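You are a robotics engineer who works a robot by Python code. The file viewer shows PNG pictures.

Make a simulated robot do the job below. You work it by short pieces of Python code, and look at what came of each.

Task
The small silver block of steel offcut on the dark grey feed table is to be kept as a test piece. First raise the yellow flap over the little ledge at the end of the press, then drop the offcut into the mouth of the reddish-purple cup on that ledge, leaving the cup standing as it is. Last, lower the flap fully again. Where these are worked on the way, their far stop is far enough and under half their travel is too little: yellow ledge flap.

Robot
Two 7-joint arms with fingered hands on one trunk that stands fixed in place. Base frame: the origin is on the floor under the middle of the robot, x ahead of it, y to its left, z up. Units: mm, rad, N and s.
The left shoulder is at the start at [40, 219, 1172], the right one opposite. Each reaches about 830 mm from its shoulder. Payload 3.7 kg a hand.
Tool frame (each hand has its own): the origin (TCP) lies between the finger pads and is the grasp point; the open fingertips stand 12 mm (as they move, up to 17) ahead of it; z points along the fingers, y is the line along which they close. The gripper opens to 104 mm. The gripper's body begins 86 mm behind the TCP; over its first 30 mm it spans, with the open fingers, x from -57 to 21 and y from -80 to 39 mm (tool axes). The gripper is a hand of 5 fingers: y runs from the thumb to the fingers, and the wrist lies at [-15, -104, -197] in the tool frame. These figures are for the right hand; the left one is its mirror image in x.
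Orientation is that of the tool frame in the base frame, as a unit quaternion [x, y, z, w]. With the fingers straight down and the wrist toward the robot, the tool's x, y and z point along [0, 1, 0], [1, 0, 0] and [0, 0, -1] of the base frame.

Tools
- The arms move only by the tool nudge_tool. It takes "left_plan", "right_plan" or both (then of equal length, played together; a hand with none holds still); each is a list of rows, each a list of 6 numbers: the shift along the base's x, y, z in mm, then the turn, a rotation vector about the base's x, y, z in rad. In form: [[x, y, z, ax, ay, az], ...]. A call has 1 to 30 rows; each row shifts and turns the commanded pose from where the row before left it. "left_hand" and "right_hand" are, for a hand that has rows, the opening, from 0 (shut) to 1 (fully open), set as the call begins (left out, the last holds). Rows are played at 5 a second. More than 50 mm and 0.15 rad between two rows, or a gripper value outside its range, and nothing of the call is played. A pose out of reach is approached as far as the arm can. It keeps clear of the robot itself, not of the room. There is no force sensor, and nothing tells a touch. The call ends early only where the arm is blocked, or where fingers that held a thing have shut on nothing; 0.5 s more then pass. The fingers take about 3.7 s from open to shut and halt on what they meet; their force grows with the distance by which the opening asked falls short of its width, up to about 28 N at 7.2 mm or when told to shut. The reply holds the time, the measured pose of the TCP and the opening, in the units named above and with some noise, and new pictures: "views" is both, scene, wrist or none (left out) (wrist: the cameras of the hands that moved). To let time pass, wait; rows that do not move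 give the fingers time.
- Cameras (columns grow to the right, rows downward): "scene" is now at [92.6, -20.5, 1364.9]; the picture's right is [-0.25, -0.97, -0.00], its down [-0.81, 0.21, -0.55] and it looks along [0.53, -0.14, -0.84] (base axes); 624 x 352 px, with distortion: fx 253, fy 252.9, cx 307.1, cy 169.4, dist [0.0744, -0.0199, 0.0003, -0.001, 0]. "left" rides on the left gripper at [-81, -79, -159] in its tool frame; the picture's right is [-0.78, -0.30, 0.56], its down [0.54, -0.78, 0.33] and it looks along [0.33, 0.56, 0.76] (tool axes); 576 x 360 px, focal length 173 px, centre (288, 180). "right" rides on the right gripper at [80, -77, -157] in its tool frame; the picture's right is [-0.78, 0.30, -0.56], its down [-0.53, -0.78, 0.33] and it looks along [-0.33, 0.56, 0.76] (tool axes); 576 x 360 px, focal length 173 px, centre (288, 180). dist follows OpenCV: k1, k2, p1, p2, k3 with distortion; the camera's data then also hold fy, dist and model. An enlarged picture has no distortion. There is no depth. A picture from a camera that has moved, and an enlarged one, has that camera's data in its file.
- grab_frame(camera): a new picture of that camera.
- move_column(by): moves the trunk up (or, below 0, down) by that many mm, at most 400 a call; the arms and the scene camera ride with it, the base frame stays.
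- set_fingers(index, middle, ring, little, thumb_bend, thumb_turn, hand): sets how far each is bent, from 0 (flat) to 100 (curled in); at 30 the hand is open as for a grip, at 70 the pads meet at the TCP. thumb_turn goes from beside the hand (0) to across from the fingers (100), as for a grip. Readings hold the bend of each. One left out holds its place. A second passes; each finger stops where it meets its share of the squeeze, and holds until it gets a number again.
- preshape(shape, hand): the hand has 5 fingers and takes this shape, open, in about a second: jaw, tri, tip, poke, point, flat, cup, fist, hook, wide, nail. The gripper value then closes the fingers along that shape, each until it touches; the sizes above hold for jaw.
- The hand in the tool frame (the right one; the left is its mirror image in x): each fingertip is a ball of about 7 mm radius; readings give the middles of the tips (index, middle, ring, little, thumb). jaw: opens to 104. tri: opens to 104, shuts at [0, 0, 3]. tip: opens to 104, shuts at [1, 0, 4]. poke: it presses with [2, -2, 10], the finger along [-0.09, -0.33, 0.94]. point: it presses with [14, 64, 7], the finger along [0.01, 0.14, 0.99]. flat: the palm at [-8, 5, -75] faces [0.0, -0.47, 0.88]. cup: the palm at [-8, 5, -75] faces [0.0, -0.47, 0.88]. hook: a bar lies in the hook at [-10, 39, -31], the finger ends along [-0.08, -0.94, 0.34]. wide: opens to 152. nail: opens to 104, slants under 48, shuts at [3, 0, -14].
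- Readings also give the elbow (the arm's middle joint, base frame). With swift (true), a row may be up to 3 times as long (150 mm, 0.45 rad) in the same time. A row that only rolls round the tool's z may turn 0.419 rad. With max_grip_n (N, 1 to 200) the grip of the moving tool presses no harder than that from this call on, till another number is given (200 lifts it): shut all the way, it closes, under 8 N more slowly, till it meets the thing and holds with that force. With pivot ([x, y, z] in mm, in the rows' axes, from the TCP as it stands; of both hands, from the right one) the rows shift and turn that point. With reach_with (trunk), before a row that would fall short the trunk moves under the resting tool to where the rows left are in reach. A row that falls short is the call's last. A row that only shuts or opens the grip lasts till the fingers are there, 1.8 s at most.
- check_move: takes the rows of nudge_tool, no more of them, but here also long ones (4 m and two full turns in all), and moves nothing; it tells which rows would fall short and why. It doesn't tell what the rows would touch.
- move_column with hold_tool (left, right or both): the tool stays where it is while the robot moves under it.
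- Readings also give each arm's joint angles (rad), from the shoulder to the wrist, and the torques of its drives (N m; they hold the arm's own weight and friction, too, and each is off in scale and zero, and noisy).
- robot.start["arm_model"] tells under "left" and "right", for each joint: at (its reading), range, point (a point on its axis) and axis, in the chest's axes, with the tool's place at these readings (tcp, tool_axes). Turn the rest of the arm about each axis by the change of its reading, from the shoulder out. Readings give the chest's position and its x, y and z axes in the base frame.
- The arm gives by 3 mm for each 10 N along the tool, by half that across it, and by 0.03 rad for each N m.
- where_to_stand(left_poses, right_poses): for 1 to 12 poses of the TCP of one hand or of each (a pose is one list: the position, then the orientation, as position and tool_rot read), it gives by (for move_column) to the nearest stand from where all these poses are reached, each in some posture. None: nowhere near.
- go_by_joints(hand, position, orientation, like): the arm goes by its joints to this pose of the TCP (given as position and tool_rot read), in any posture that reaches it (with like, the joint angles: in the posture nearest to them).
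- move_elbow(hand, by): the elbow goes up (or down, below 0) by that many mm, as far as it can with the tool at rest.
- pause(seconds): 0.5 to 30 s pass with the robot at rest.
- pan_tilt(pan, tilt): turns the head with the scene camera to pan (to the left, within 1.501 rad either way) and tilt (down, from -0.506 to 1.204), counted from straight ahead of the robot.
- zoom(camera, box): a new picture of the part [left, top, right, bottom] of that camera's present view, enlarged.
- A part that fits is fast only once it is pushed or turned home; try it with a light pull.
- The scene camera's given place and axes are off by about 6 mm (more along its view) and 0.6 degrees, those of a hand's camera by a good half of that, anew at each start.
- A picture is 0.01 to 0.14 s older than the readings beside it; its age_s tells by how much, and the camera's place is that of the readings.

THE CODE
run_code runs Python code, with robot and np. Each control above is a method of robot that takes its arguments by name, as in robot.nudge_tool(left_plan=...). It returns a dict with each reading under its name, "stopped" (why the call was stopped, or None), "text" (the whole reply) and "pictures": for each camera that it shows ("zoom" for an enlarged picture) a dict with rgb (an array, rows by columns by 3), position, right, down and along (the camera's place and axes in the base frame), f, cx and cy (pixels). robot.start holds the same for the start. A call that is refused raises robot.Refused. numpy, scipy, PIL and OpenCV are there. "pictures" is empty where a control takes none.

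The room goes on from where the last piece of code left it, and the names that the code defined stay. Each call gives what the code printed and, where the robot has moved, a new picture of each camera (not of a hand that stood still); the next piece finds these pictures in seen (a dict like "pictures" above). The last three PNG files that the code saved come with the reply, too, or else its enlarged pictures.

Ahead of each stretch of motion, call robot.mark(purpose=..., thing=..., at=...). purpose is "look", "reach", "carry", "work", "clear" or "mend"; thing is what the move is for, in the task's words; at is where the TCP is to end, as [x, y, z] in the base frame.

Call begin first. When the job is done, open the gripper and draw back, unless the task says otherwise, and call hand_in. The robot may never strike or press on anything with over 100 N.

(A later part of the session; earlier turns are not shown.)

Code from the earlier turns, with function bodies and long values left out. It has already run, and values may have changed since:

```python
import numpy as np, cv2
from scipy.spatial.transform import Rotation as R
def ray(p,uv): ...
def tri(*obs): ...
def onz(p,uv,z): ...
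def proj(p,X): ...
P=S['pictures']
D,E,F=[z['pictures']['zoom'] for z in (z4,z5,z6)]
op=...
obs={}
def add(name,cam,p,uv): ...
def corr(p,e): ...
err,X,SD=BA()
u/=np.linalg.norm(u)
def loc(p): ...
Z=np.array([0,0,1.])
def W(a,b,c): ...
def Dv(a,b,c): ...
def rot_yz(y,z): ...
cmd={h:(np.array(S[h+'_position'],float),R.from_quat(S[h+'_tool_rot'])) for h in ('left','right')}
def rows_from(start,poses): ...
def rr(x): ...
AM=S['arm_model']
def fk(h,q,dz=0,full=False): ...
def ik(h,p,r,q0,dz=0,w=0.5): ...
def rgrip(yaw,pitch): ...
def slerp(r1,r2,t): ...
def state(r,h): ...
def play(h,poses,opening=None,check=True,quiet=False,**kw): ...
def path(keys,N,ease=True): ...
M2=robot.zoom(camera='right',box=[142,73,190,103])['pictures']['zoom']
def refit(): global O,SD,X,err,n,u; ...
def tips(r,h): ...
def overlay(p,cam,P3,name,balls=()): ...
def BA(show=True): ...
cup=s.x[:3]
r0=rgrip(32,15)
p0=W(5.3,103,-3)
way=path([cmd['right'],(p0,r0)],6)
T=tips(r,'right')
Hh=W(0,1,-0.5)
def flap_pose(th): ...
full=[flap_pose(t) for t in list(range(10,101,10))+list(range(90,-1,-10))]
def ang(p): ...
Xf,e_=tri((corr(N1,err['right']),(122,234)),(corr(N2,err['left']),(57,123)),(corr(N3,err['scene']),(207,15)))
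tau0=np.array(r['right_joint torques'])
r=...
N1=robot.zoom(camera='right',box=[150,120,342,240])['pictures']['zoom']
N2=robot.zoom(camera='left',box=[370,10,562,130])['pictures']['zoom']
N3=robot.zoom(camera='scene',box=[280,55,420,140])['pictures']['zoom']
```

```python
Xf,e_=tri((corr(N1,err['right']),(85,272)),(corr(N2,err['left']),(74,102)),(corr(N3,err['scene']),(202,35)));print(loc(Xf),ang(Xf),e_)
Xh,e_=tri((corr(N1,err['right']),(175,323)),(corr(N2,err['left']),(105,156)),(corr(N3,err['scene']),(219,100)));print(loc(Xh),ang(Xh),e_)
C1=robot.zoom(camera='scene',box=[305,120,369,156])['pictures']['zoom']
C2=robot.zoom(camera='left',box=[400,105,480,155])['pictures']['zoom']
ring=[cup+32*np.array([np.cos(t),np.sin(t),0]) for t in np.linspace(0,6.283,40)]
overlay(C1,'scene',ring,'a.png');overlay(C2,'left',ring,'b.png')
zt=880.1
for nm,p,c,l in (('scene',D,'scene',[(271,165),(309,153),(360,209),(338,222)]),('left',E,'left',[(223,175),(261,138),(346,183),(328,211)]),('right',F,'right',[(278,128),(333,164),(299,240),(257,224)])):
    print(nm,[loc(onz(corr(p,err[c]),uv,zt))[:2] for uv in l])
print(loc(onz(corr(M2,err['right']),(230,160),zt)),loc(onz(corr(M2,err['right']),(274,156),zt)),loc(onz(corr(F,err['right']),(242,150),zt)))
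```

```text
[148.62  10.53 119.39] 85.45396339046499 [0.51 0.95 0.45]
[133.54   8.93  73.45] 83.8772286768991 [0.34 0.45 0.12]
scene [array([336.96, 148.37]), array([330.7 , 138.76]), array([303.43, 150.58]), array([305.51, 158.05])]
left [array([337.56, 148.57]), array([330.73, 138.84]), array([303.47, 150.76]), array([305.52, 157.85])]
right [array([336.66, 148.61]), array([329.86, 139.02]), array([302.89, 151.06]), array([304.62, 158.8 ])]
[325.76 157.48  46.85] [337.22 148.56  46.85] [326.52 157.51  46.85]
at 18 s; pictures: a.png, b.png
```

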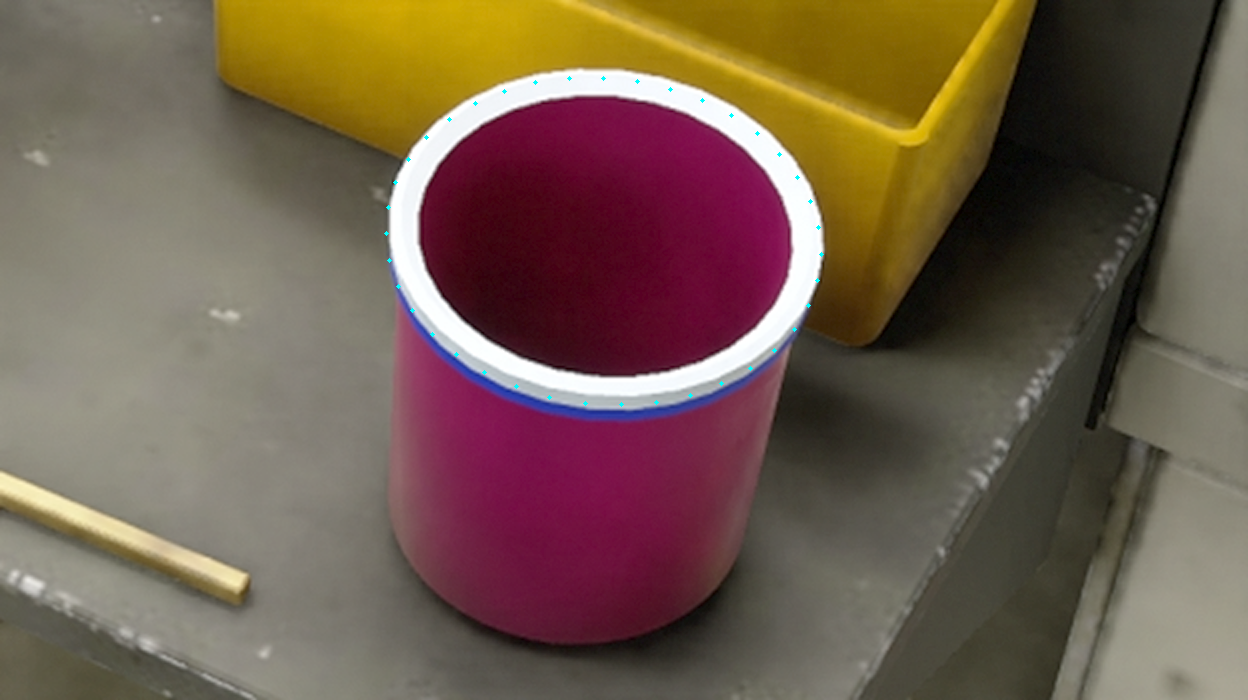

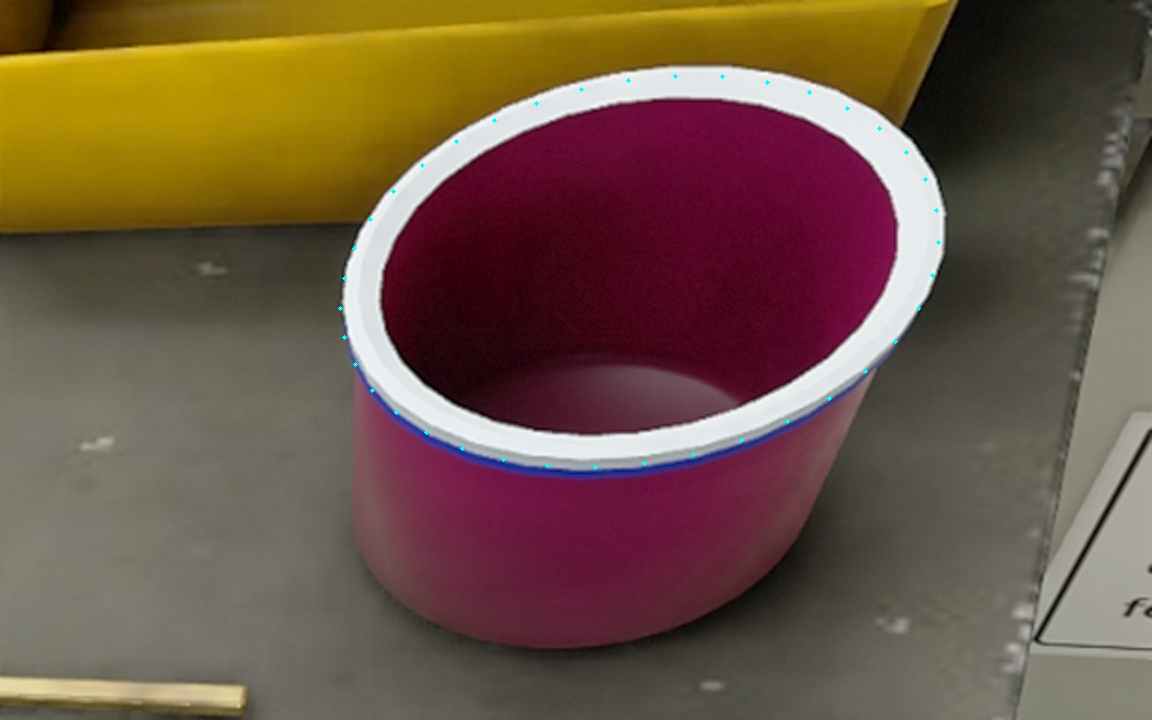

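```python
def lgrip(yaw,tilt,pit=0):
    a=np.radians(yaw)
    return rot_yz(Dv(-np.sin(a),-np.cos(a),0),-Z)*R.from_rotvec([0,np.radians(tilt),0])*R.from_rotvec([np.radians(pit),0,0])
oc=W(321,150,44.2);print(oc)
for yaw in (5,10,15):
    for tilt in (0,4,7,10,13):
        rl=lgrip(yaw,tilt);pg=oc+rl.apply([0,0,6])
        t=robot.check_move(left_plan=rows_from(cmd['left'],[(pg+50*Z,rl),(pg-3*Z,rl)]))['text'].split('\n')[0][:110]
        q,e=ik('left',pg,rl,np.array(AM['left']['at']))
        print(yaw,tilt,rl.apply([0,0,1]),t,q,round(e,1))
for uv in [(230,66),(160,100),(260,45)]: print(loc(onz(corr(P['scene'],err['scene']),uv,880)),loc(onz(corr(P['scene'],err['scene']),uv,920)))
```

```text
[698.93   1.21 877.45]
5 0 [ 0.  0. -1.] left hand would fall short: row 1, 2 (row 1: the arm is stretched; short by 6.0 mm and 0.017 rad; no clear pos [ 1.39 -0.14 -1.52  0.13  1.91 -0.86 -0.78] 9.4
5 4 [ 0.05  0.04 -1.  ] left hand would fall short: row 2 (row 2: the arm is stretched; short by 18.0 mm and 0.0 rad; the last pose is [ 1.39 -0.16 -1.48  0.13  1.81 -0.84 -0.77] 3.7
5 7 [ 0.09  0.08 -0.99] every row is in reach [ 1.37 -0.12 -1.39  0.24  1.61 -0.83 -0.68] 0.1
5 10 [ 0.13  0.11 -0.98] every row is in reach [ 1.37 -0.05 -1.48  0.42  1.55 -0.78 -0.53] 0.0
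5 13 [ 0.17  0.14 -0.97] every row is in reach [ 1.38 -0.01 -1.55  0.53  1.49 -0.74 -0.42] 0.0
10 0 [ 0.  0. -1.] left hand would fall short: row 1, 2 (row 1: the arm is stretched; short by 12.0 mm and 0.035 rad; no clear po [ 1.39 -0.14 -1.53  0.13  1.98 -0.89 -0.89] 14.2
10 4 [ 0.06  0.04 -1.  ] left hand would fall short: row 1, 2 (row 1: the arm is stretched; short by 4.0 mm and 0.017 rad; no clear pos [ 1.39 -0.15 -1.51  0.13  1.9  -0.86 -0.89] 7.8
10 7 [ 0.1   0.07 -0.99] left hand would fall short: row 2 (row 2: the arm is stretched; short by 15.0 mm and 0.0 rad; the last pose is [ 1.39 -0.16 -1.47  0.13  1.82 -0.85 -0.88] 3.1
10 10 [ 0.14  0.1  -0.98] every row is in reach [ 1.37 -0.09 -1.39  0.3   1.61 -0.82 -0.75] 0.1
10 13 [ 0.18  0.13 -0.97] every row is in reach [ 1.37 -0.03 -1.47  0.46  1.55 -0.77 -0.62] 0.0
15 0 [ 0.  0. -1.] left hand would fall short: row 1, 2 (row 1: the arm is stretched; short by 18.0 mm and 0.052 rad; no clear po [ 1.39 -0.13 -1.56  0.13  2.04 -0.92 -0.99] 19.3
15 4 [ 0.06  0.03 -1.  ] left hand would fall short: row 1, 2 (row 1: the arm is stretched; short by 9.0 mm and 0.035 rad; no clear pos [ 1.39 -0.14 -1.54  0.13  1.98 -0.89 -1.  ] 12.4
15 7 [ 0.11  0.06 -0.99] left hand would fall short: row 2 (row 2: the arm is stretched; short by 45.0 mm and 0.0 rad; the last pose is [ 1.39 -0.15 -1.51  0.13  1.92 -0.87 -1.  ] 7.3
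15 10 [ 0.15  0.09 -0.98] every row is in reach [ 1.39 -0.16 -1.46  0.13  1.82 -0.85 -1.  ] 2.2
15 13 [ 0.19  0.11 -0.97] every row is in reach [ 1.36 -0.06 -1.39  0.36  1.6  -0.81 -0.83] 0.0
[438.15  72.04  46.75] [392.25 112.21  86.75]
[502.2  289.67  46.75] [451.08 312.08  86.75]
[424.56 -67.63  46.75] [379.77 -16.07  86.75]
at 18 s; pictures: scene
```

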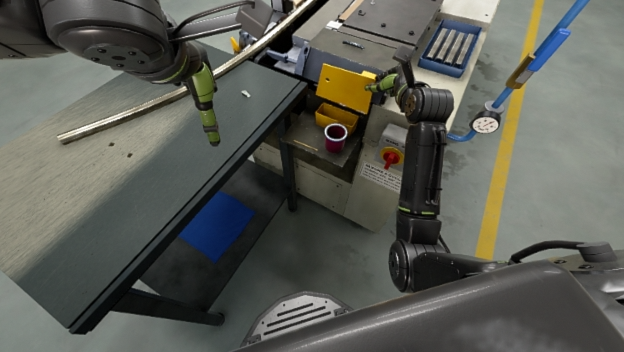

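```python
rl=lgrip(6,10);pg=oc+rl.apply([3,0,3])
robot.mark(purpose='reach',thing='steel offcut',at=[float(v) for v in pg])
r=robot.preshape(shape='nail',hand='left');state(r,'left')
hov=pg+32*Z
mid=(0.5*(cmd['left'][0]+hov)+np.array([15,0,20]),slerp(cmd['left'][1],rl,.55))
r=play('left',path([cmd['left'],mid,(hov,rl)],14),opening=.31)
state(r,'right')
T=tips(r,'left');print(loc(T[0]),loc(T[4]))
L1=robot.zoom(camera='left',box=[245,175,341,235])['pictures']['zoom']
L2=robot.zoom(camera='scene',box=[205,62,285,107])['pictures']['zoom']
L3=robot.zoom(camera='right',box=[0,260,160,360])['pictures']['zoom']
```

```text
left t 18.5 pos [ 421.3   50.2 1079.8] loc [159.28 380.93 246.55] err [-2.5  2.1  1.5] rot err mrad [ 1.41 -1.41 -0.  ] w 97.5 stop None
  q [2.035, 0.51, -1.679, 2.114, 1.333, -1.487, 1.623] tau [13.11, -2.01, 5.43, -1.66, -0.9, -0.13, -0.23] elbow [296.6, 355.9, 1298.2] chest [-0.0, 1.2, 1170.2]
  bend [31.0, 90.0, 93.0, 92.0, 33.0, 97.0] tips [[-0.4, 58.1, 2.1], [9.3, -2.9, -42.2], [24.4, -7.8, -52.7], [35.9, -8.6, -54.8], [0.1, -59.1, 1.7]]
left t 22.8 pos [700.9   4.2 907.6] loc [324.51 150.73  74.35] err [-0.74  0.81  0.58] rot err mrad [-7.21  2.18 -1.8 ] w 32.4 stop None
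  q [1.45, -0.021, -1.555, 0.464, 1.656, -0.819, -0.529] tau [20.46, -1.9, 2.38, 1.82, -0.12, 0.74, -0.16] elbow [353.6, 191.2, 1133.9] chest [0.1, 1.0, 1172.6]
  bend [70.0, 93.0, 95.0, 96.0, 50.0, 100.0] tips [[-2.3, 23.1, -13.7], [9.6, -4.4, -47.9], [24.3, -7.3, -55.1], [37.0, -9.1, -62.6], [-1.3, -24.1, -14.8]]
right t 22.8 pos [ 581.9 -320.   937.1] loc [ 11.15   5.56 103.85] err [-4.22  5.85  2.38] rot err mrad [8.19 6.24 6.33] w 4.4 stop None
  q [0.288, 0.058, 0.309, 1.927, 0.119, -1.105, 0.92] tau [13.49, 6.44, 2.06, 5.04, -1.74, 3.4, 0.4] elbow [150.2, -242.6, 877.0] chest [0.1, 1.0, 1172.6]
  bend [66.0, 93.0, 95.0, 96.0, 68.0, 100.0] tips [[2.0, 9.2, 4.2], [-9.3, -4.1, -47.0], [-25.8, -6.1, -55.2], [-36.0, -8.4, -62.1], [0.4, -10.8, 3.2]]
[317.52 128.3   87.57] [323.34 175.15  88.62]
at 23 s; pictures: scene, right, left, 110_zoom.png, 111_zoom.png, 112_zoom.png
```

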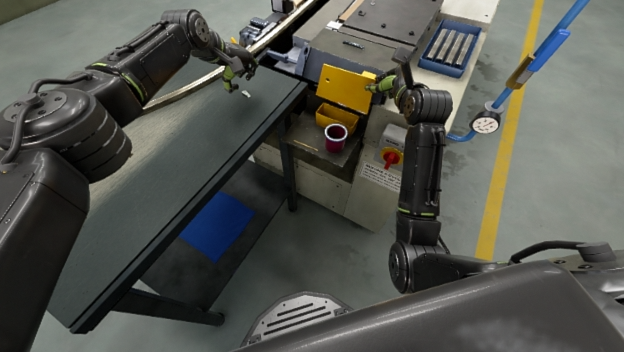

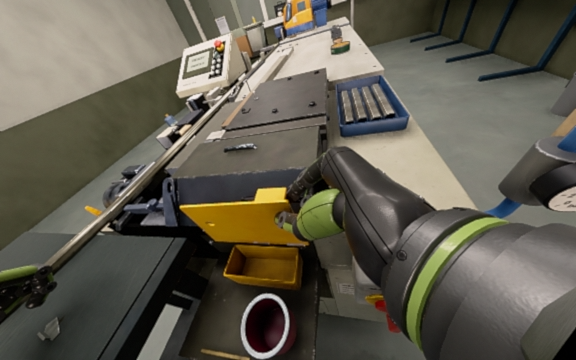

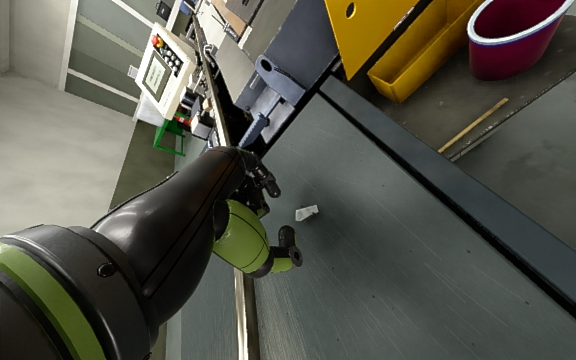

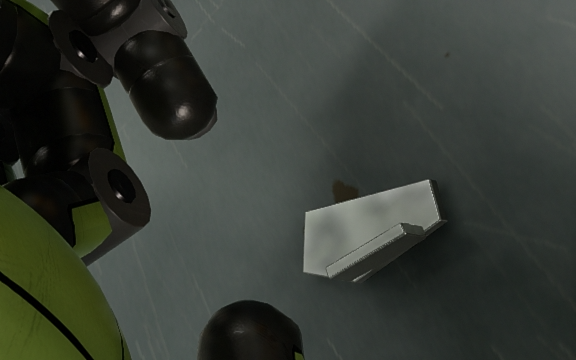

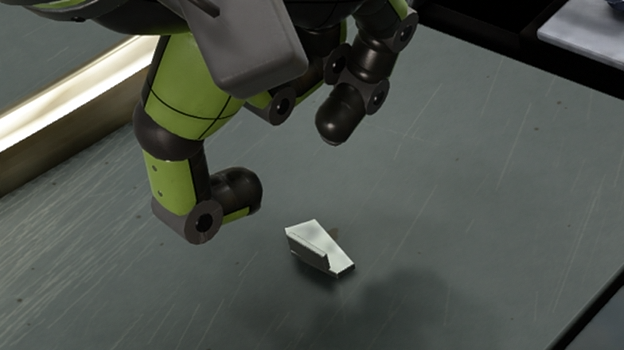

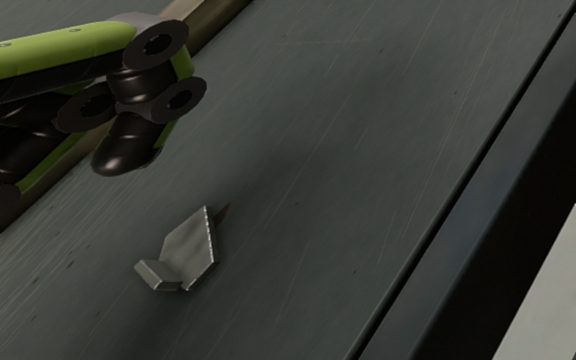

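```python
rL=r;Lfull=seen['left']
robot.mark(purpose='work',thing='yellow ledge flap',at=[float(v) for v in flap_pose(87.5)[0]])
r=play('right',[flap_pose(87.5)],check=False);th_now=87.5
state(r,'left')
hub,e_=tri((corr(L2,err['scene']),(204,222)),(corr(Lfull,err['left']),(297,257)),(corr(L3,err['right']),(156,45)));print('thumb hub',loc(hub),e_)
hub,e_=tri((corr(L2,err['scene']),(378,98)),(corr(L1,err['left']),(170,5)),(corr(L3,err['right']),(179,100)));print('index hub',loc(hub),e_)
T=tips(rL,'left')
P3=[X[k] for k in op]
overlay(L1,'left',P3,'a.png',[(T[0],7.5),(T[4],7.5)]);overlay(L2,'scene',P3,'b.png',[(T[0],7.5),(T[4],7.5)]);overlay(L3,'right',P3,'c.png',[(T[0],7.5),(T[4],7.5)])
```

```text
right t 23.4 pos [ 577.  -315.2  934.1] loc [ 11.08  12.42 100.85] err [-3.46  4.98 -0.51] rot err mrad [7.84 2.56 4.3 ] w 4.0 stop None
  q [0.234, 0.07, 0.283, 1.948, 0.127, -1.016, 0.913] tau [11.99, 5.86, 2.06, 5.96, -1.27, 2.94, 0.27] elbow [131.4, -246.9, 868.3] chest [1.3, 1.1, 1173.1]
  bend [66.0, 93.0, 95.0, 96.0, 72.0, 100.0] tips [[2.0, 9.2, 4.2], [-9.3, -4.1, -47.0], [-25.8, -6.1, -55.2], [-36.0, -8.4, -62.1], [0.2, -6.5, 2.3]]
left t 23.4 pos [702.2   3.8 907.8] loc [325.14 149.53  74.55] err [0.56 0.41 0.78] rot err mrad [-5.33  2.84 -1.64] w 32.4 stop None
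  q [1.452, -0.016, -1.559, 0.478, 1.651, -0.819, -0.517] tau [20.96, -1.67, 2.47, 1.54, -0.15, 0.73, -0.18] elbow [355.7, 195.3, 1137.3] chest [1.3, 1.1, 1173.1]
  bend [70.0, 93.0, 95.0, 96.0, 50.0, 100.0] tips [[-2.3, 23.1, -13.7], [9.6, -4.4, -47.9], [24.3, -7.3, -55.1], [37.0, -9.1, -62.6], [-1.3, -24.1, -14.8]]
thumb hub [373.91 144.33  50.06] [14.68 40.08 54.18]
index hub [308.61 114.1   91.84] [1.03 1.13 0.91]
at 23 s; pictures: scene, right, a.png, b.png, c.png
```

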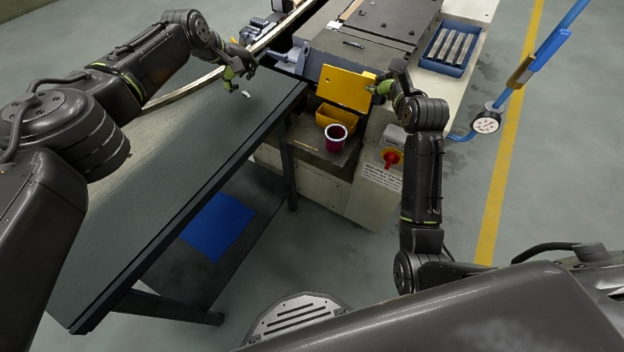

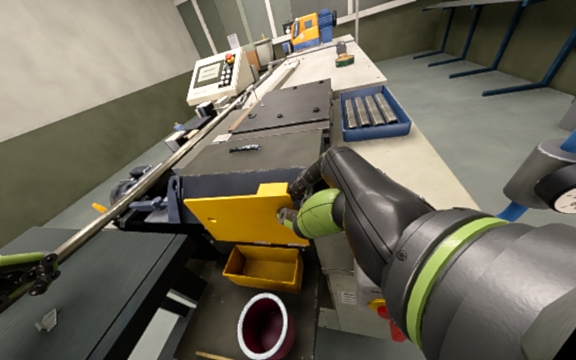

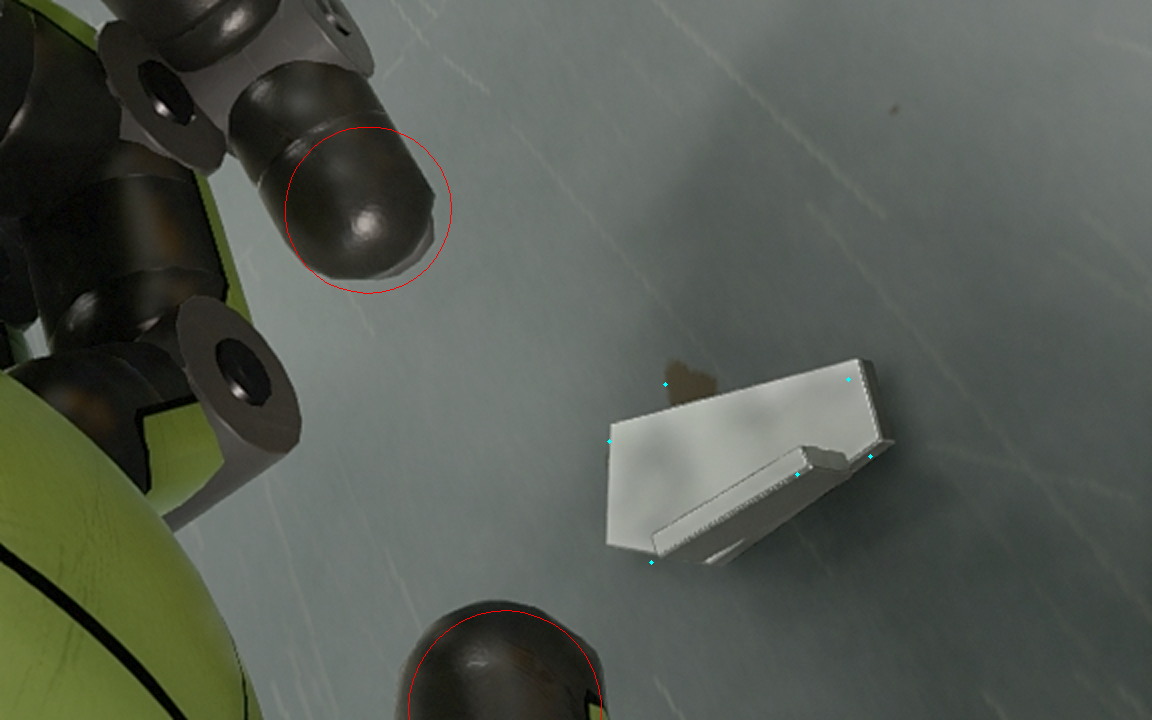

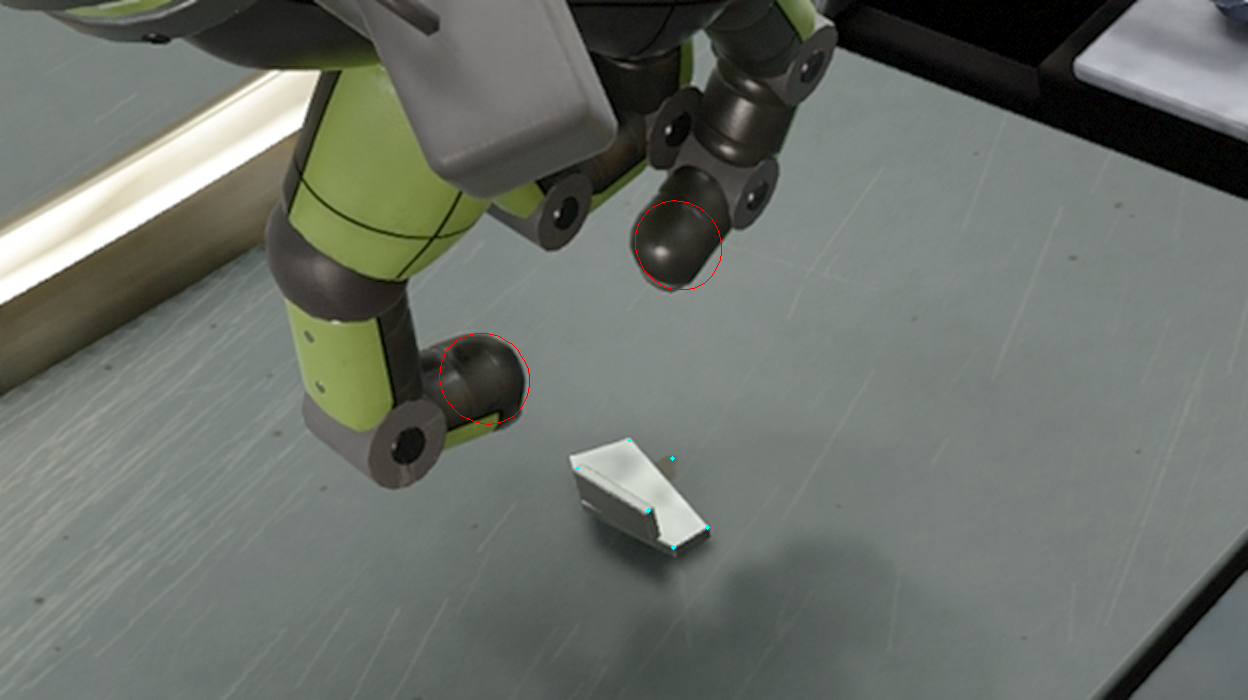

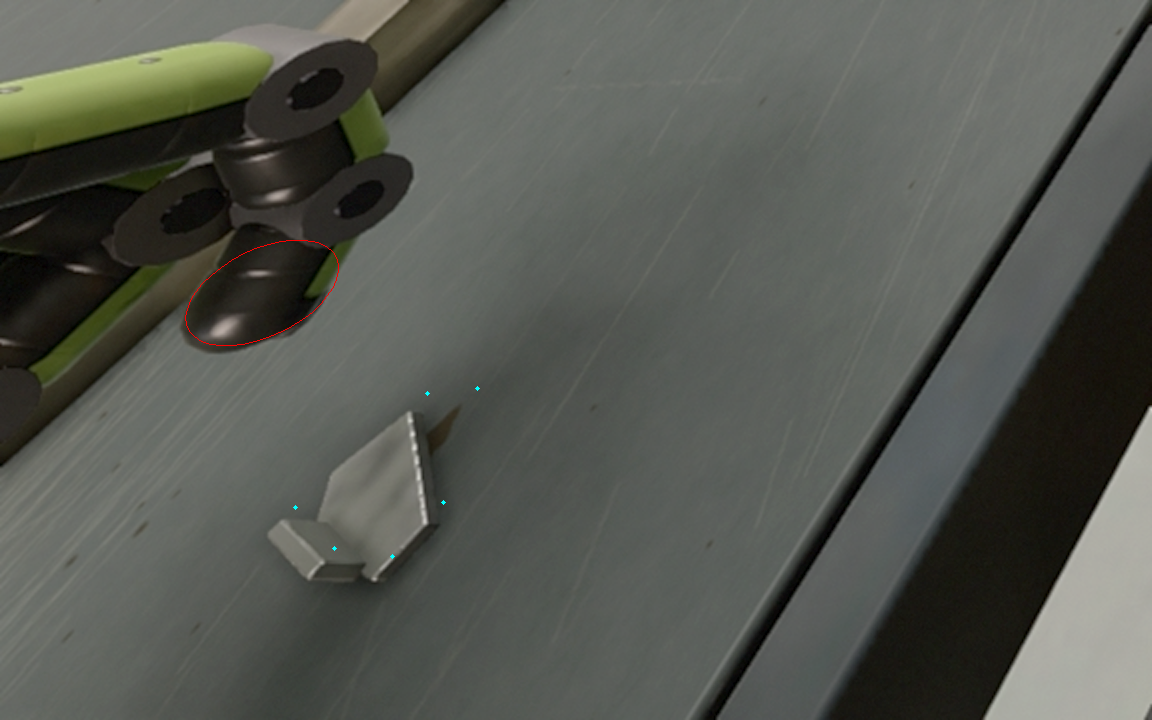

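```python
r=play('right',[cmd['right']],opening=.1,check=False)
state(r,'left');rL=r
L1=robot.zoom(camera='left',box=[225,175,385,275])['pictures']['zoom']
L2=robot.zoom(camera='scene',box=[205,62,285,107])['pictures']['zoom']
N3=robot.zoom(camera='scene',box=[280,55,420,140])['pictures']['zoom']
T=tips(rL,'left');print(loc(T[0]),loc(T[4]))
for k in op: print(k,proj(corr(L1,err['left']),X[k]))
print([proj(corr(L1,err['left']),t) for t in T[[0,4]]],[proj(corr(L2,err['scene']),t) for t in T[[0,4]]])
```

```text
right t 24.4 pos [ 578.2 -317.   933.5] loc [ 10.65  10.3  100.25] err [-2.26  3.18 -1.11] rot err mrad [6.17 1.94 3.41] w 10.4 stop None
  q [0.236, 0.07, 0.284, 1.946, 0.126, -1.012, 0.913] tau [11.34, 4.93, 0.81, 6.08, -0.75, 2.14, 0.22] elbow [131.4, -246.9, 868.3] chest [2.7, -1.4, 1172.3]
  bend [65.0, 93.0, 95.0, 96.0, 66.0, 100.0] tips [[1.2, 12.4, 4.2], [-9.3, -4.1, -47.0], [-25.8, -6.1, -55.2], [-36.0, -8.4, -62.1], [0.7, -7.8, 1.2]]
left t 24.4 pos [702.1   3.9 907. ] loc [325.14 149.67  73.75] err [ 0.46  0.51 -0.02] rot err mrad [-5.33  2.84 -1.64] w 32.4 stop None
  q [1.452, -0.012, -1.56, 0.483, 1.649, -0.817, -0.513] tau [20.24, -1.38, 2.6, 1.84, -0.07, 0.71, -0.19] elbow [356.3, 197.2, 1136.7] chest [2.7, -1.4, 1172.3]
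  bend [70.0, 93.0, 95.0, 96.0, 50.0, 100.0] tips [[-2.3, 23.1, -13.7], [9.6, -4.4, -47.9], [24.3, -7.3, -55.1], [37.0, -9.1, -62.6], [-1.3, -24.1, -14.8]]
[318.15 127.21  86.92] [323.96 174.06  88.06]
far L [252.42 133.73]
far R [324.31 115.06]
near R [331.04 138.53]
lip top R [308.97 143.84]
lip top L [264.89 170.33]
stain [269.32 116.37]
[array([178.43,  63.29]), array([218.83, 213.53])] [array([336.57, 121.3 ]), array([239.46, 188.07])]
at 24 s; pictures: scene, right, 117_zoom.png, 118_zoom.png, 119_zoom.png
```

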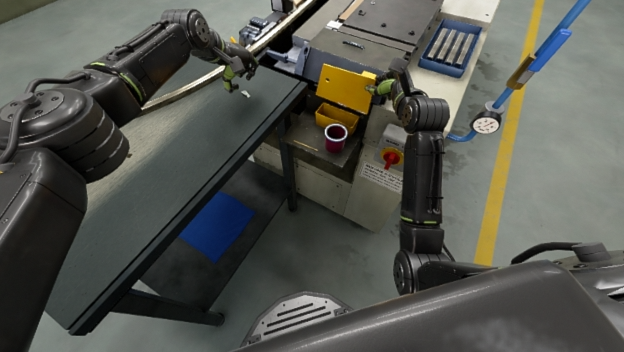

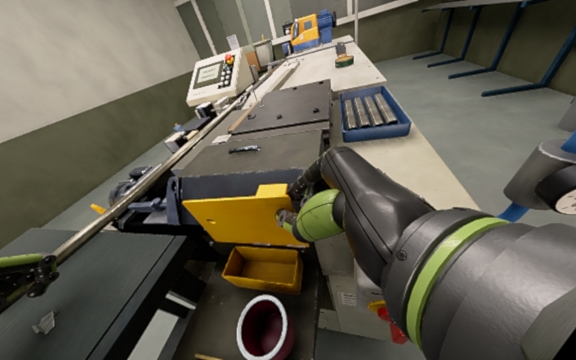

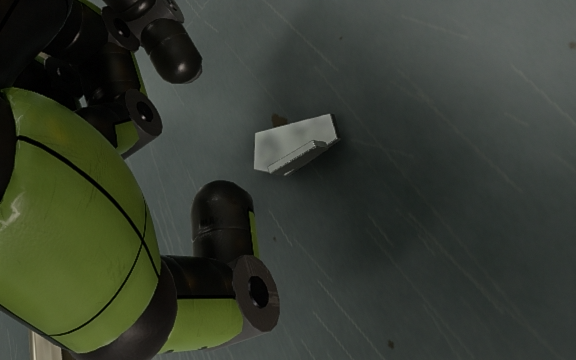

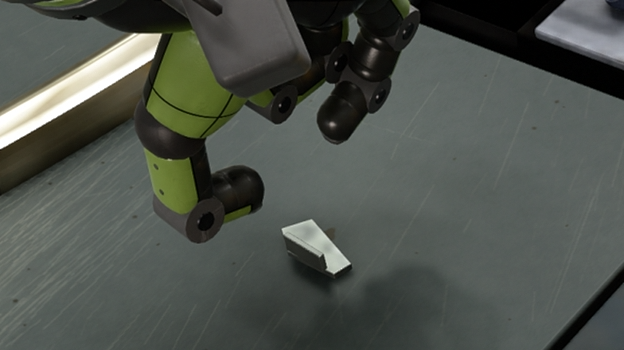

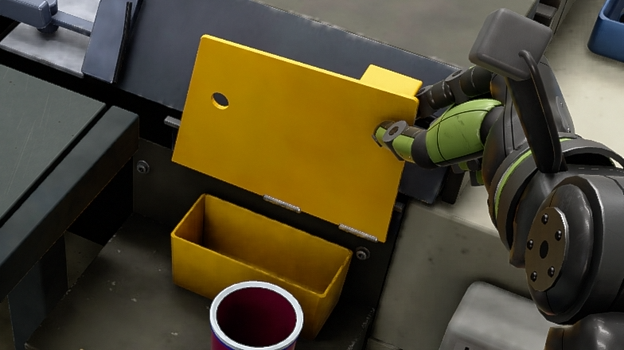

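```python
hub,e_=tri((corr(L2,err['scene']),(205,222)),(corr(L1,err['left']),(259,290)));print('thumb hub',loc(hub),e_)
hub,e_=tri((corr(L2,err['scene']),(241,186)),(corr(L1,err['left']),(223,210)));print('thumb tip',loc(hub),e_)
hub,e_=tri((corr(L2,err['scene']),(336,121)),(corr(L1,err['left']),(178,61)));print('index tip',loc(hub),e_)
lo_={'far L':(255,133),'far R':(330,113.5),'near R':(336,138.5),'lip top R':(315,144),'lip top L':(269,170)}
for k,uv in lo_.items():
    print(k,loc(X[k]),loc(onz(corr(L1,err['left']),uv,X[k][2])),[ (loc(a),b) for a,b in [tri((corr(L1,err['left']),uv),*[(corr(p,err[c]),w) for c,p,w in obs[k]])]])
```

```text
thumb hub [318.57 197.09  91.99] [0.37 0.37]
thumb tip [320.2  175.86  91.44] [0.52 0.52]
index tip [316.46 128.71  88.97] [0.38 0.38]
far L [330.48 138.79  46.79] [329.42 139.24  46.79] [(array([330.19, 138.92,  46.79]), array([0.66, 0.42, 0.46, 0.16, 0.23]))]
far R [303.28 150.96  46.85] [301.32 151.81  46.85] [(array([302.13, 151.45,  47.49]), array([1.09, 0.56, 0.72, 0.23, 0.3 ]))]
near R [305.19 158.51  46.91] [303.72 159.54  46.91] [(array([304.21, 158.97,  47.53]), array([0.97, 0.53, 0.78, 0.27, 0.24]))]
lip top R [309.32 158.42  53.59] [307.54 159.72  53.59] [(array([308.32, 158.94,  54.05]), array([1.16, 0.42, 0.69, 0.14, 0.43]))]
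lip top L [327.9  155.62  53.39] [326.45 156.45  53.39] [(array([327.26, 155.93,  53.62]), array([0.89, 0.39, 0.48, 0.32, 0.17]))]
at 24 s; pictures: none, as the robot has not moved
```

```python
robot.mark(purpose='reach',thing='steel offcut',at=[float(v) for v in hov-35.5*Z])
ph=cmd['left'][0]
r=play('left',[(ph-d*Z,rl) for d in (6,15,24,29,32)])
tau0=np.array(r['left_joint torques']);e0=r['left_position'][2]-cmd['left'][0][2]
for d in (34.5,36.5,38,39.5):
    r=play('left',[(ph-d*Z,rl)],check=False)
    tau=np.array(r['left_joint torques']);T=tips(r,'left');print('>>',d,tau-tau0,loc(T[0]),loc(T[4]))
    if tau0[0]-tau[0]>1.5: break
L1=robot.zoom(camera='left',box=[235,180,363,260])['pictures']['zoom']
L2=robot.zoom(camera='scene',box=[205,72,285,117])['pictures']['zoom']
L3=robot.zoom(camera='right',box=[0,280,128,360])['pictures']['zoom']
```

```text
left t 26.0 pos [701.9   4.6 876.7] loc [325.5  150.3   43.45] err [0.26 1.21 1.68] rot err mrad [-5.33  2.84 -1.64] w 32.4 stop None
  q [1.4, -0.04, -1.539, 0.421, 1.646, -0.78, -0.569] tau [20.34, -1.74, 2.53, 1.5, -0.01, 0.65, -0.16] elbow [351.5, 188.3, 1120.4] chest [2.3, -0.2, 1172.2]
  bend [70.0, 93.0, 95.0, 96.0, 50.0, 100.0] tips [[-2.3, 23.1, -13.7], [9.6, -4.4, -47.9], [24.3, -7.3, -55.1], [37.0, -9.1, -62.6], [-1.3, -24.1, -14.8]]
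left t 26.8 pos [702.6   3.9 875. ] loc [325.5  149.31  41.75] err [0.96 0.51 2.48] rot err mrad [-1.57  4.17 -1.31] w 32.4 stop None
  q [1.396, -0.04, -1.538, 0.417, 1.644, -0.778, -0.572] tau [20.07, -2.13, 2.26, 1.39, -0.02, 0.6, -0.19] elbow [351.0, 185.0, 1119.6] chest [2.3, -0.4, 1172.2]
  bend [70.0, 93.0, 95.0, 96.0, 50.0, 100.0] tips [[-2.3, 23.1, -13.7], [9.6, -4.4, -47.9], [24.3, -7.3, -55.1], [37.0, -9.1, -62.6], [-1.3, -24.1, -14.8]]
>> 34.5 [-0.27 -0.39 -0.27 -0.11 -0.01 -0.05 -0.03] [318.49 126.81  54.83] [324.28 173.66  56.15]
left t 27.3 pos [702.4   4.5 874. ] loc [325.78 149.88  40.75] err [0.76 1.11 3.48] rot err mrad [-7.05  2.24 -3.68] w 32.7 stop None
  q [1.393, -0.047, -1.532, 0.405, 1.648, -0.777, -0.583] tau [18.53, -2.33, 2.39, 0.87, -0.13, 0.44, -0.31] elbow [352.1, 185.0, 1119.9] chest [2.2, -0.5, 1172.2]
  bend [70.0, 93.0, 95.0, 96.0, 50.0, 100.0] tips [[-2.5, 23.1, -16.2], [9.6, -4.4, -47.9], [24.3, -7.3, -55.1], [37.0, -9.1, -62.6], [-1.3, -24.1, -14.8]]
>> 36.5 [-1.81 -0.59 -0.14 -0.63 -0.12 -0.21 -0.15] [318.14 127.54  56.4 ] [324.65 174.3   55.03]
at 27 s; pictures: scene, left, 125_zoom.png, 126_zoom.png, 127_zoom.png
```

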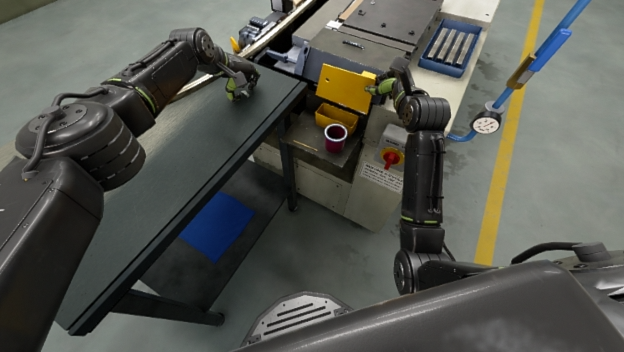

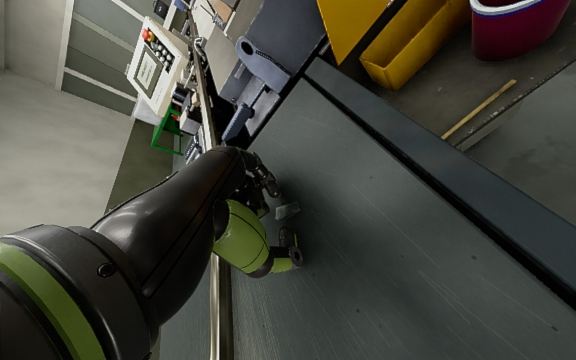

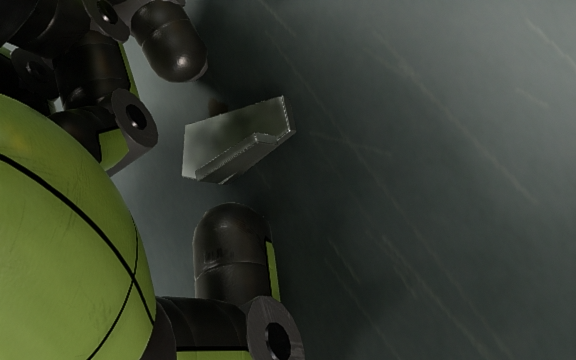

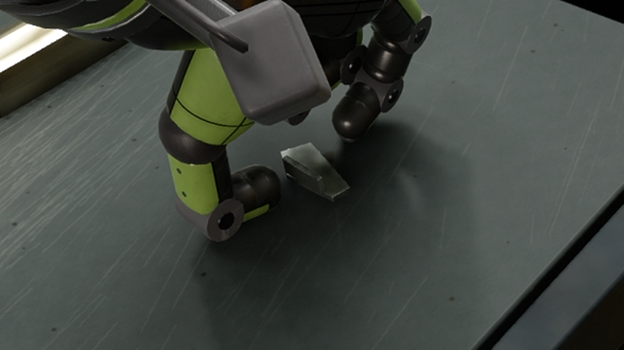

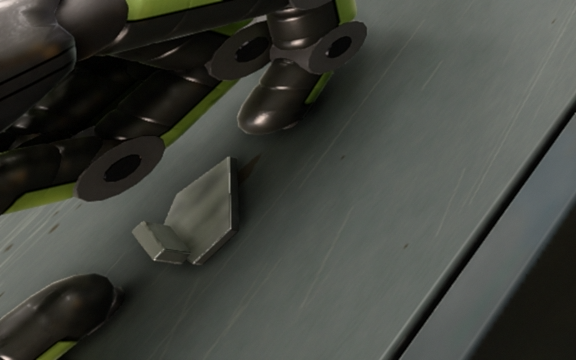

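```python
r=play('left',[cmd['left']],opening=0,max_grip_n=5,check=False)
T=tips(r,'left');print(loc(T[0]),loc(T[4]))
L1=robot.zoom(camera='left',box=[235,180,331,240])['pictures']['zoom']
L2=robot.zoom(camera='scene',box=[205,72,285,117])['pictures']['zoom']
L3=robot.zoom(camera='right',box=[0,280,128,360])['pictures']['zoom']
```

```text
left t 29.0 pos [702.5   4.2 876. ] loc [325.64 149.6   42.75] err [0.86 0.81 5.48] rot err mrad [-7.32  1.96  0.74] w 10.7 stop None
  q [1.393, -0.042, -1.534, 0.412, 1.646, -0.775, -0.578] tau [17.67, -1.78, 1.89, 1.4, -0.16, 0.0, -0.18] elbow [352.1, 184.6, 1118.5] chest [1.9, -0.4, 1172.2]
  bend [74.0, 96.0, 98.0, 99.0, 50.0, 100.0] tips [[-3.5, 12.7, -13.9], [8.7, -4.1, -51.5], [25.6, -7.5, -59.9], [35.6, -8.2, -65.3], [-3.5, -15.1, -14.5]]
[318.58 137.62  55.92] [321.36 165.29  56.39]
at 29 s; pictures: scene, left, 130_zoom.png, 131_zoom.png, 132_zoom.png
```

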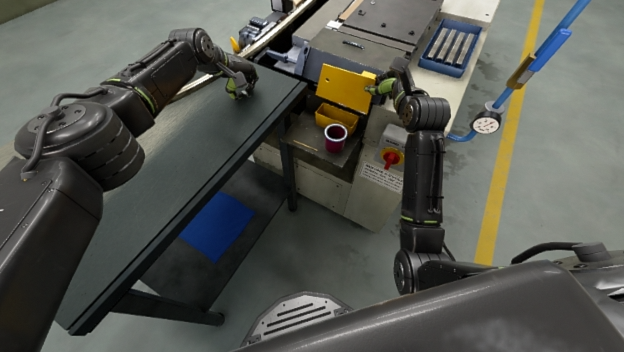

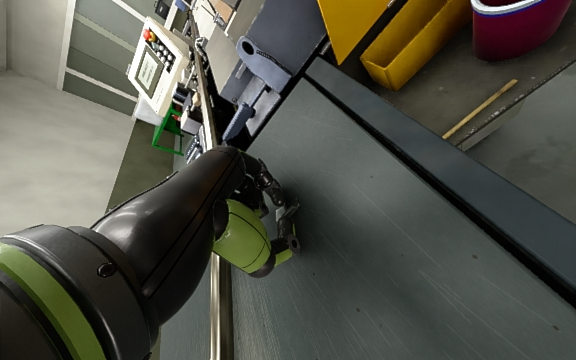

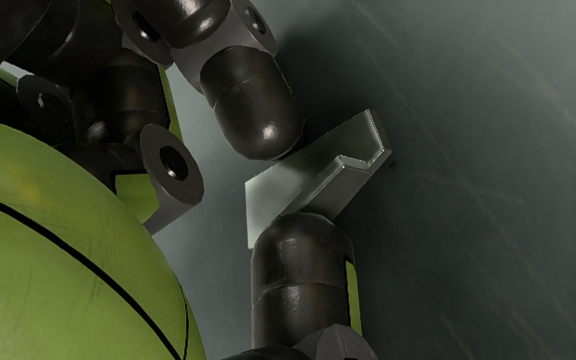

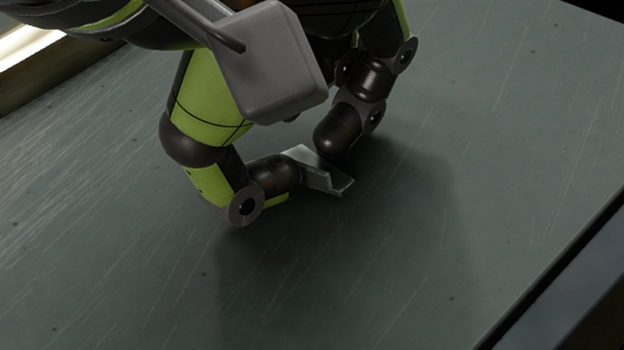

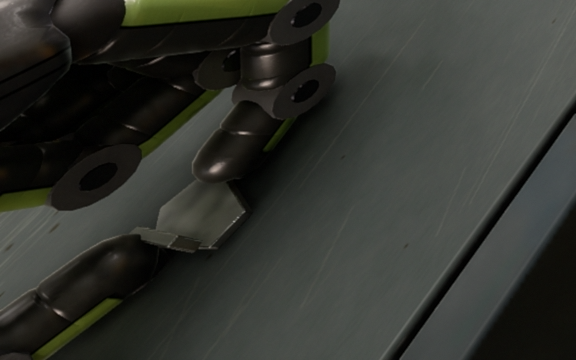

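```python
robot.mark(purpose='carry',thing='steel offcut',at=[float(v) for v in W(50.4,102,-2)])
pl=cmd['left'][0]
r=play('left',[(pl+d*Z,rl) for d in (8,16,24,32,40)])
state(r,'right');rL=r
T=tips(r,'left');print(loc(T[0]),loc(T[4]))
L1=robot.zoom(camera='left',box=[235,180,331,240])['pictures']['zoom']
L2=robot.zoom(camera='scene',box=[205,62,285,107])['pictures']['zoom']
L3=robot.zoom(camera='right',box=[0,270,128,350])['pictures']['zoom']
```

```text
left t 31.1 pos [700.7   4.6 913.1] loc [324.65 151.15  79.85] err [-0.94  1.21  2.58] rot err mrad [-5.17  2.9  -3.51] w 9.4 stop None
  q [1.457, 0.023, -1.539, 0.555, 1.6, -0.829, -0.464] tau [20.69, -2.13, 3.16, 0.98, -0.07, 0.68, -0.27] elbow [357.5, 207.1, 1138.4] chest [2.4, -0.2, 1172.2]
  bend [74.0, 100.0, 100.0, 100.0, 50.0, 100.0] tips [[-2.9, 11.4, -13.6], [9.7, -2.4, -56.9], [25.5, -5.8, -63.8], [37.7, -6.0, -68.8], [-3.5, -15.1, -14.5]]
right t 31.1 pos [ 580.5 -320.1  935.9] loc [ 10.09   6.48 102.65] err [0.04 0.08 1.29] rot err mrad [ 3.93 -5.35  3.51] w 9.4 stop None
  q [0.237, 0.072, 0.288, 1.948, 0.127, -1.011, 0.913] tau [8.86, 2.8, -1.17, 5.58, -0.01, 1.12, 0.08] elbow [132.3, -246.3, 868.8] chest [2.4, -0.2, 1172.2]
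  bend [65.0, 93.0, 95.0, 96.0, 66.0, 100.0] tips [[1.2, 12.4, 4.2], [-9.3, -4.1, -47.0], [-25.8, -6.1, -55.2], [-36.0, -8.4, -62.1], [0.0, -12.5, 3.6]]
[318.3  140.4   92.79] [320.43 166.83  93.52]
at 31 s; pictures: scene, left, 136_zoom.png, 137_zoom.png, 138_zoom.png
```

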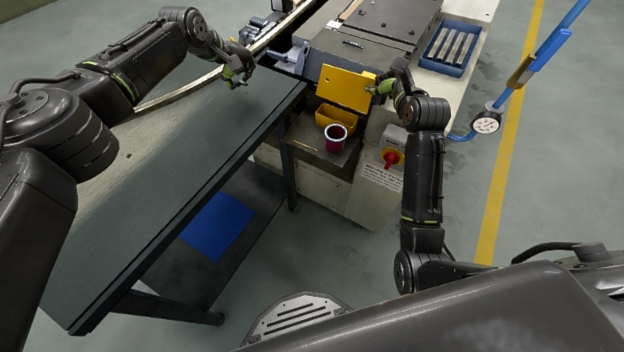

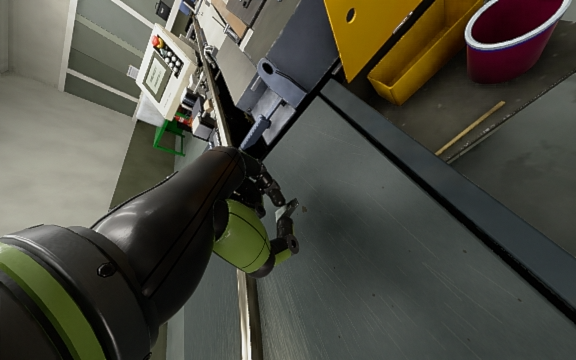

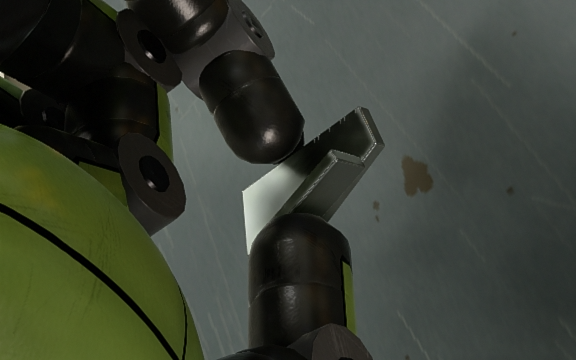

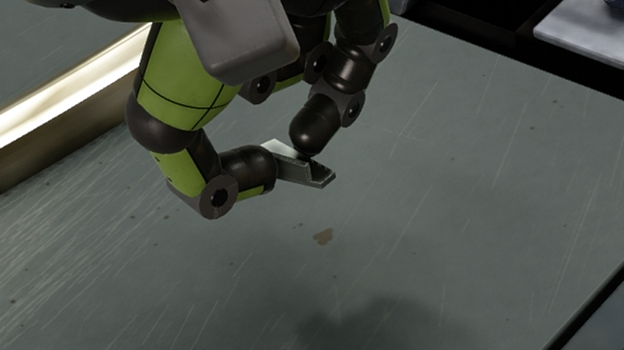

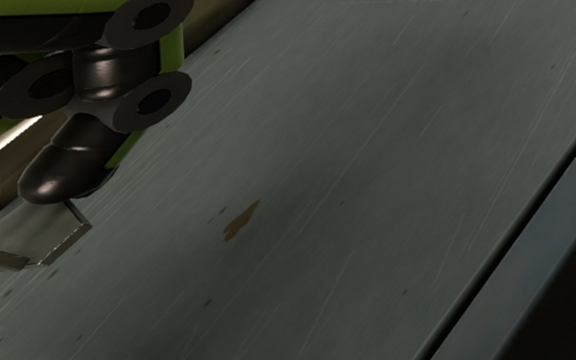

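```python
cs=[tri((corr(L1,err['left']),a),(corr(L2,err['scene']),b)) for a,b in [((360,107),(335,173)),((378,146),(321,183)),((249,253),(260,146)),((244,192),(274,139))]]
pL=np.array(rL['left_position']);RL=R.from_quat(rL['left_tool_rot'])
ct=np.array([RL.inv().apply(c-pL) for c,e in cs]);print(ct,[e for c,e in cs])
oct_=np.array([(ct[:,0].min()+ct[:,0].max())/2+1,-2.5,ct[:,2].mean()]);print(oct_)
rd=lgrip(20,-4)
pd=W(50.4,102,2.5)-rd.apply(oct_);print(loc(pd))
def body(p,r,sx):
    L=[(sx*80,-77,-157),(sx*40,-90,-200),(-sx*15,-104,-197),(-sx*15,-70,-150),(-sx*15,-20,-100),(0,-40,-50),(0,0,0)]
    return p+r.apply(L)
bl=body(pd,rd,-1);br=body(*cmd['right'],1)
print([loc(b).round() for b in bl]);print([loc(b).round() for b in br])
keys=[cmd['left'],(W(190,138,88),slerp(rl,rd,.5)),(W(85,112,62),slerp(rl,rd,.92)),(pd+18*Z,rd)]
way=path(keys,16)
print(min(np.linalg.norm(body(p,r_,-1)[:,None]-br[None],axis=2).min() for p,r_ in way))
print(robot.check_move(left_plan=rows_from(cmd['left'],way+[(pd,rd)]))['text'])
print([loc(p).round() for p,_ in way])
```

```text
[[-21.78   4.1  -10.84]
 [-23.74  -5.06 -13.89]
 [ -1.31 -12.41 -21.18]
 [  7.98   4.89  -5.53]] [array([0.18, 0.18]), array([0.11, 0.11]), array([1.79, 1.79]), array([0.18, 0.18])]
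[ -6.88  -2.5  -12.86]
[ 55.15  97.61 -10.81]
[array([ 17., 194., 151.]), array([ 62., 191., 191.]), array([118., 186., 185.]), array([103., 155., 138.]), array([ 83., 109.,  88.]), array([ 72., 134.,  39.]), array([ 55.,  98., -11.])]
[array([-51., 119., 245.]), array([-107.,  140.,  237.]), array([-136.,  151.,  189.]), array([-105.,  107.,  167.]), array([-74.,  48., 146.]), array([-23.,  56., 124.]), array([ 10.,   6., 101.])]
118.9699279805546
left hand would fall short: row 17 (row 17: the arm would meet the robot's body; short by 6.0 mm and 0.0 rad; the last pose is in reach with the trunk moved by -50.0 mm; with reach_with the robot looks for a place from which the rows are in reach)
left fingertips at the last pose, as now bent (base frame): [[550.0, -234.0, 838.0], [557.0, -213.0, 881.0], [571.0, -204.0, 887.0], [582.0, -199.0, 891.0], [539.0, -209.0, 840.0]]
[array([314., 150.,  80.]), array([299., 149.,  82.]), array([282., 148.,  84.]), array([262., 147.,  86.]), array([241., 145.,  87.]), array([218., 142.,  88.]), array([195., 139.,  88.]), array([170., 134.,  87.]), array([144., 129.,  83.]), array([119., 123.,  77.]), array([ 99., 117.,  69.]), array([ 84., 111.,  61.]), array([ 73., 107.,  49.]), array([ 64., 103.,  33.]), array([ 59., 100.,  19.]), array([55., 98.,  7.])]
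at 31 s; pictures: scene
```

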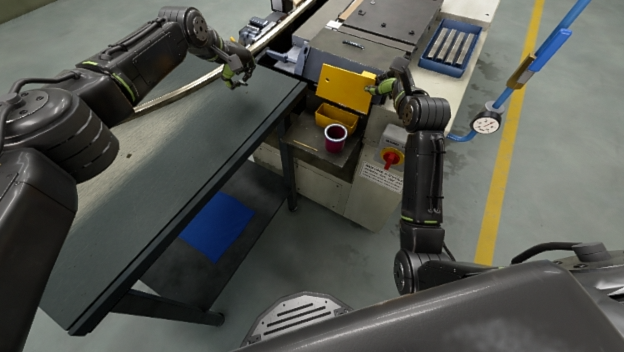

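```python
oct_=np.array([-6,-2.5,-11.])
for yaw,tilt,pit in [(20,0,0),(20,0,6),(10,0,0),(10,0,5),(10,-4,5),(25,2,8),(15,4,5),(6,4,5),(30,6,6)]:
    rd=lgrip(yaw,tilt,-pit);pd=W(50.4,102,3)-rd.apply(oct_)
    keys=[cmd['left'],(W(190,138,88),slerp(rl,rd,.5)),(W(85,112,62),slerp(rl,rd,.92)),(pd+18*Z,rd)]
    way=path(keys,16)
    print(yaw,tilt,pit,loc(body(pd,rd,-1)[0]).round(),loc(body(pd,rd,-1)[2]).round(),'thumb knuckle',loc(pd+rd.apply([0,-40,-16])).round(),round(min(np.linalg.norm(body(p,r_,-1)[:,None]-br[None],axis=2).min() for p,r_ in way)),robot.check_move(left_plan=rows_from(cmd['left'],way+[(pd,rd),(pd-15*Z,rd)]))['text'].split('\n')[0][:100])
```

```text
20 0 0 [  6. 197. 149.] [105. 190. 189.] thumb knuckle [ 69. 135.   8.] 114 every row is in reach
20 0 6 [ 11. 211. 140.] [111. 208. 177.] thumb knuckle [ 69. 135.   4.] 121 every row is in reach
10 0 0 [-10. 188. 149.] [ 89. 198. 189.] thumb knuckle [ 63. 138.   8.] 104 every row is in reach
10 0 5 [ -7. 200. 142.] [ 91. 214. 179.] thumb knuckle [ 63. 138.   5.] 117 every row is in reach
10 -4 5 [  2. 199. 147.] [104. 212. 178.] thumb knuckle [ 63. 138.   4.] 119 every row is in reach
25 2 8 [ 19. 221. 135.] [117. 210. 174.] thumb knuckle [ 72. 134.   3.] 122 every row is in reach
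15 4 5 [ -8. 208. 136.] [ 89. 213. 180.] thumb knuckle [ 66. 137.   5.] 116 every row is in reach
6 4 5 [-24. 197. 136.] [ 71. 218. 180.] thumb knuckle [ 60. 139.   5.] 110 every row is in reach
30 6 6 [ 19. 223. 132.] [113. 205. 179.] thumb knuckle [ 74. 132.   5.] 116 every row is in reach
at 31 s; pictures: scene
```

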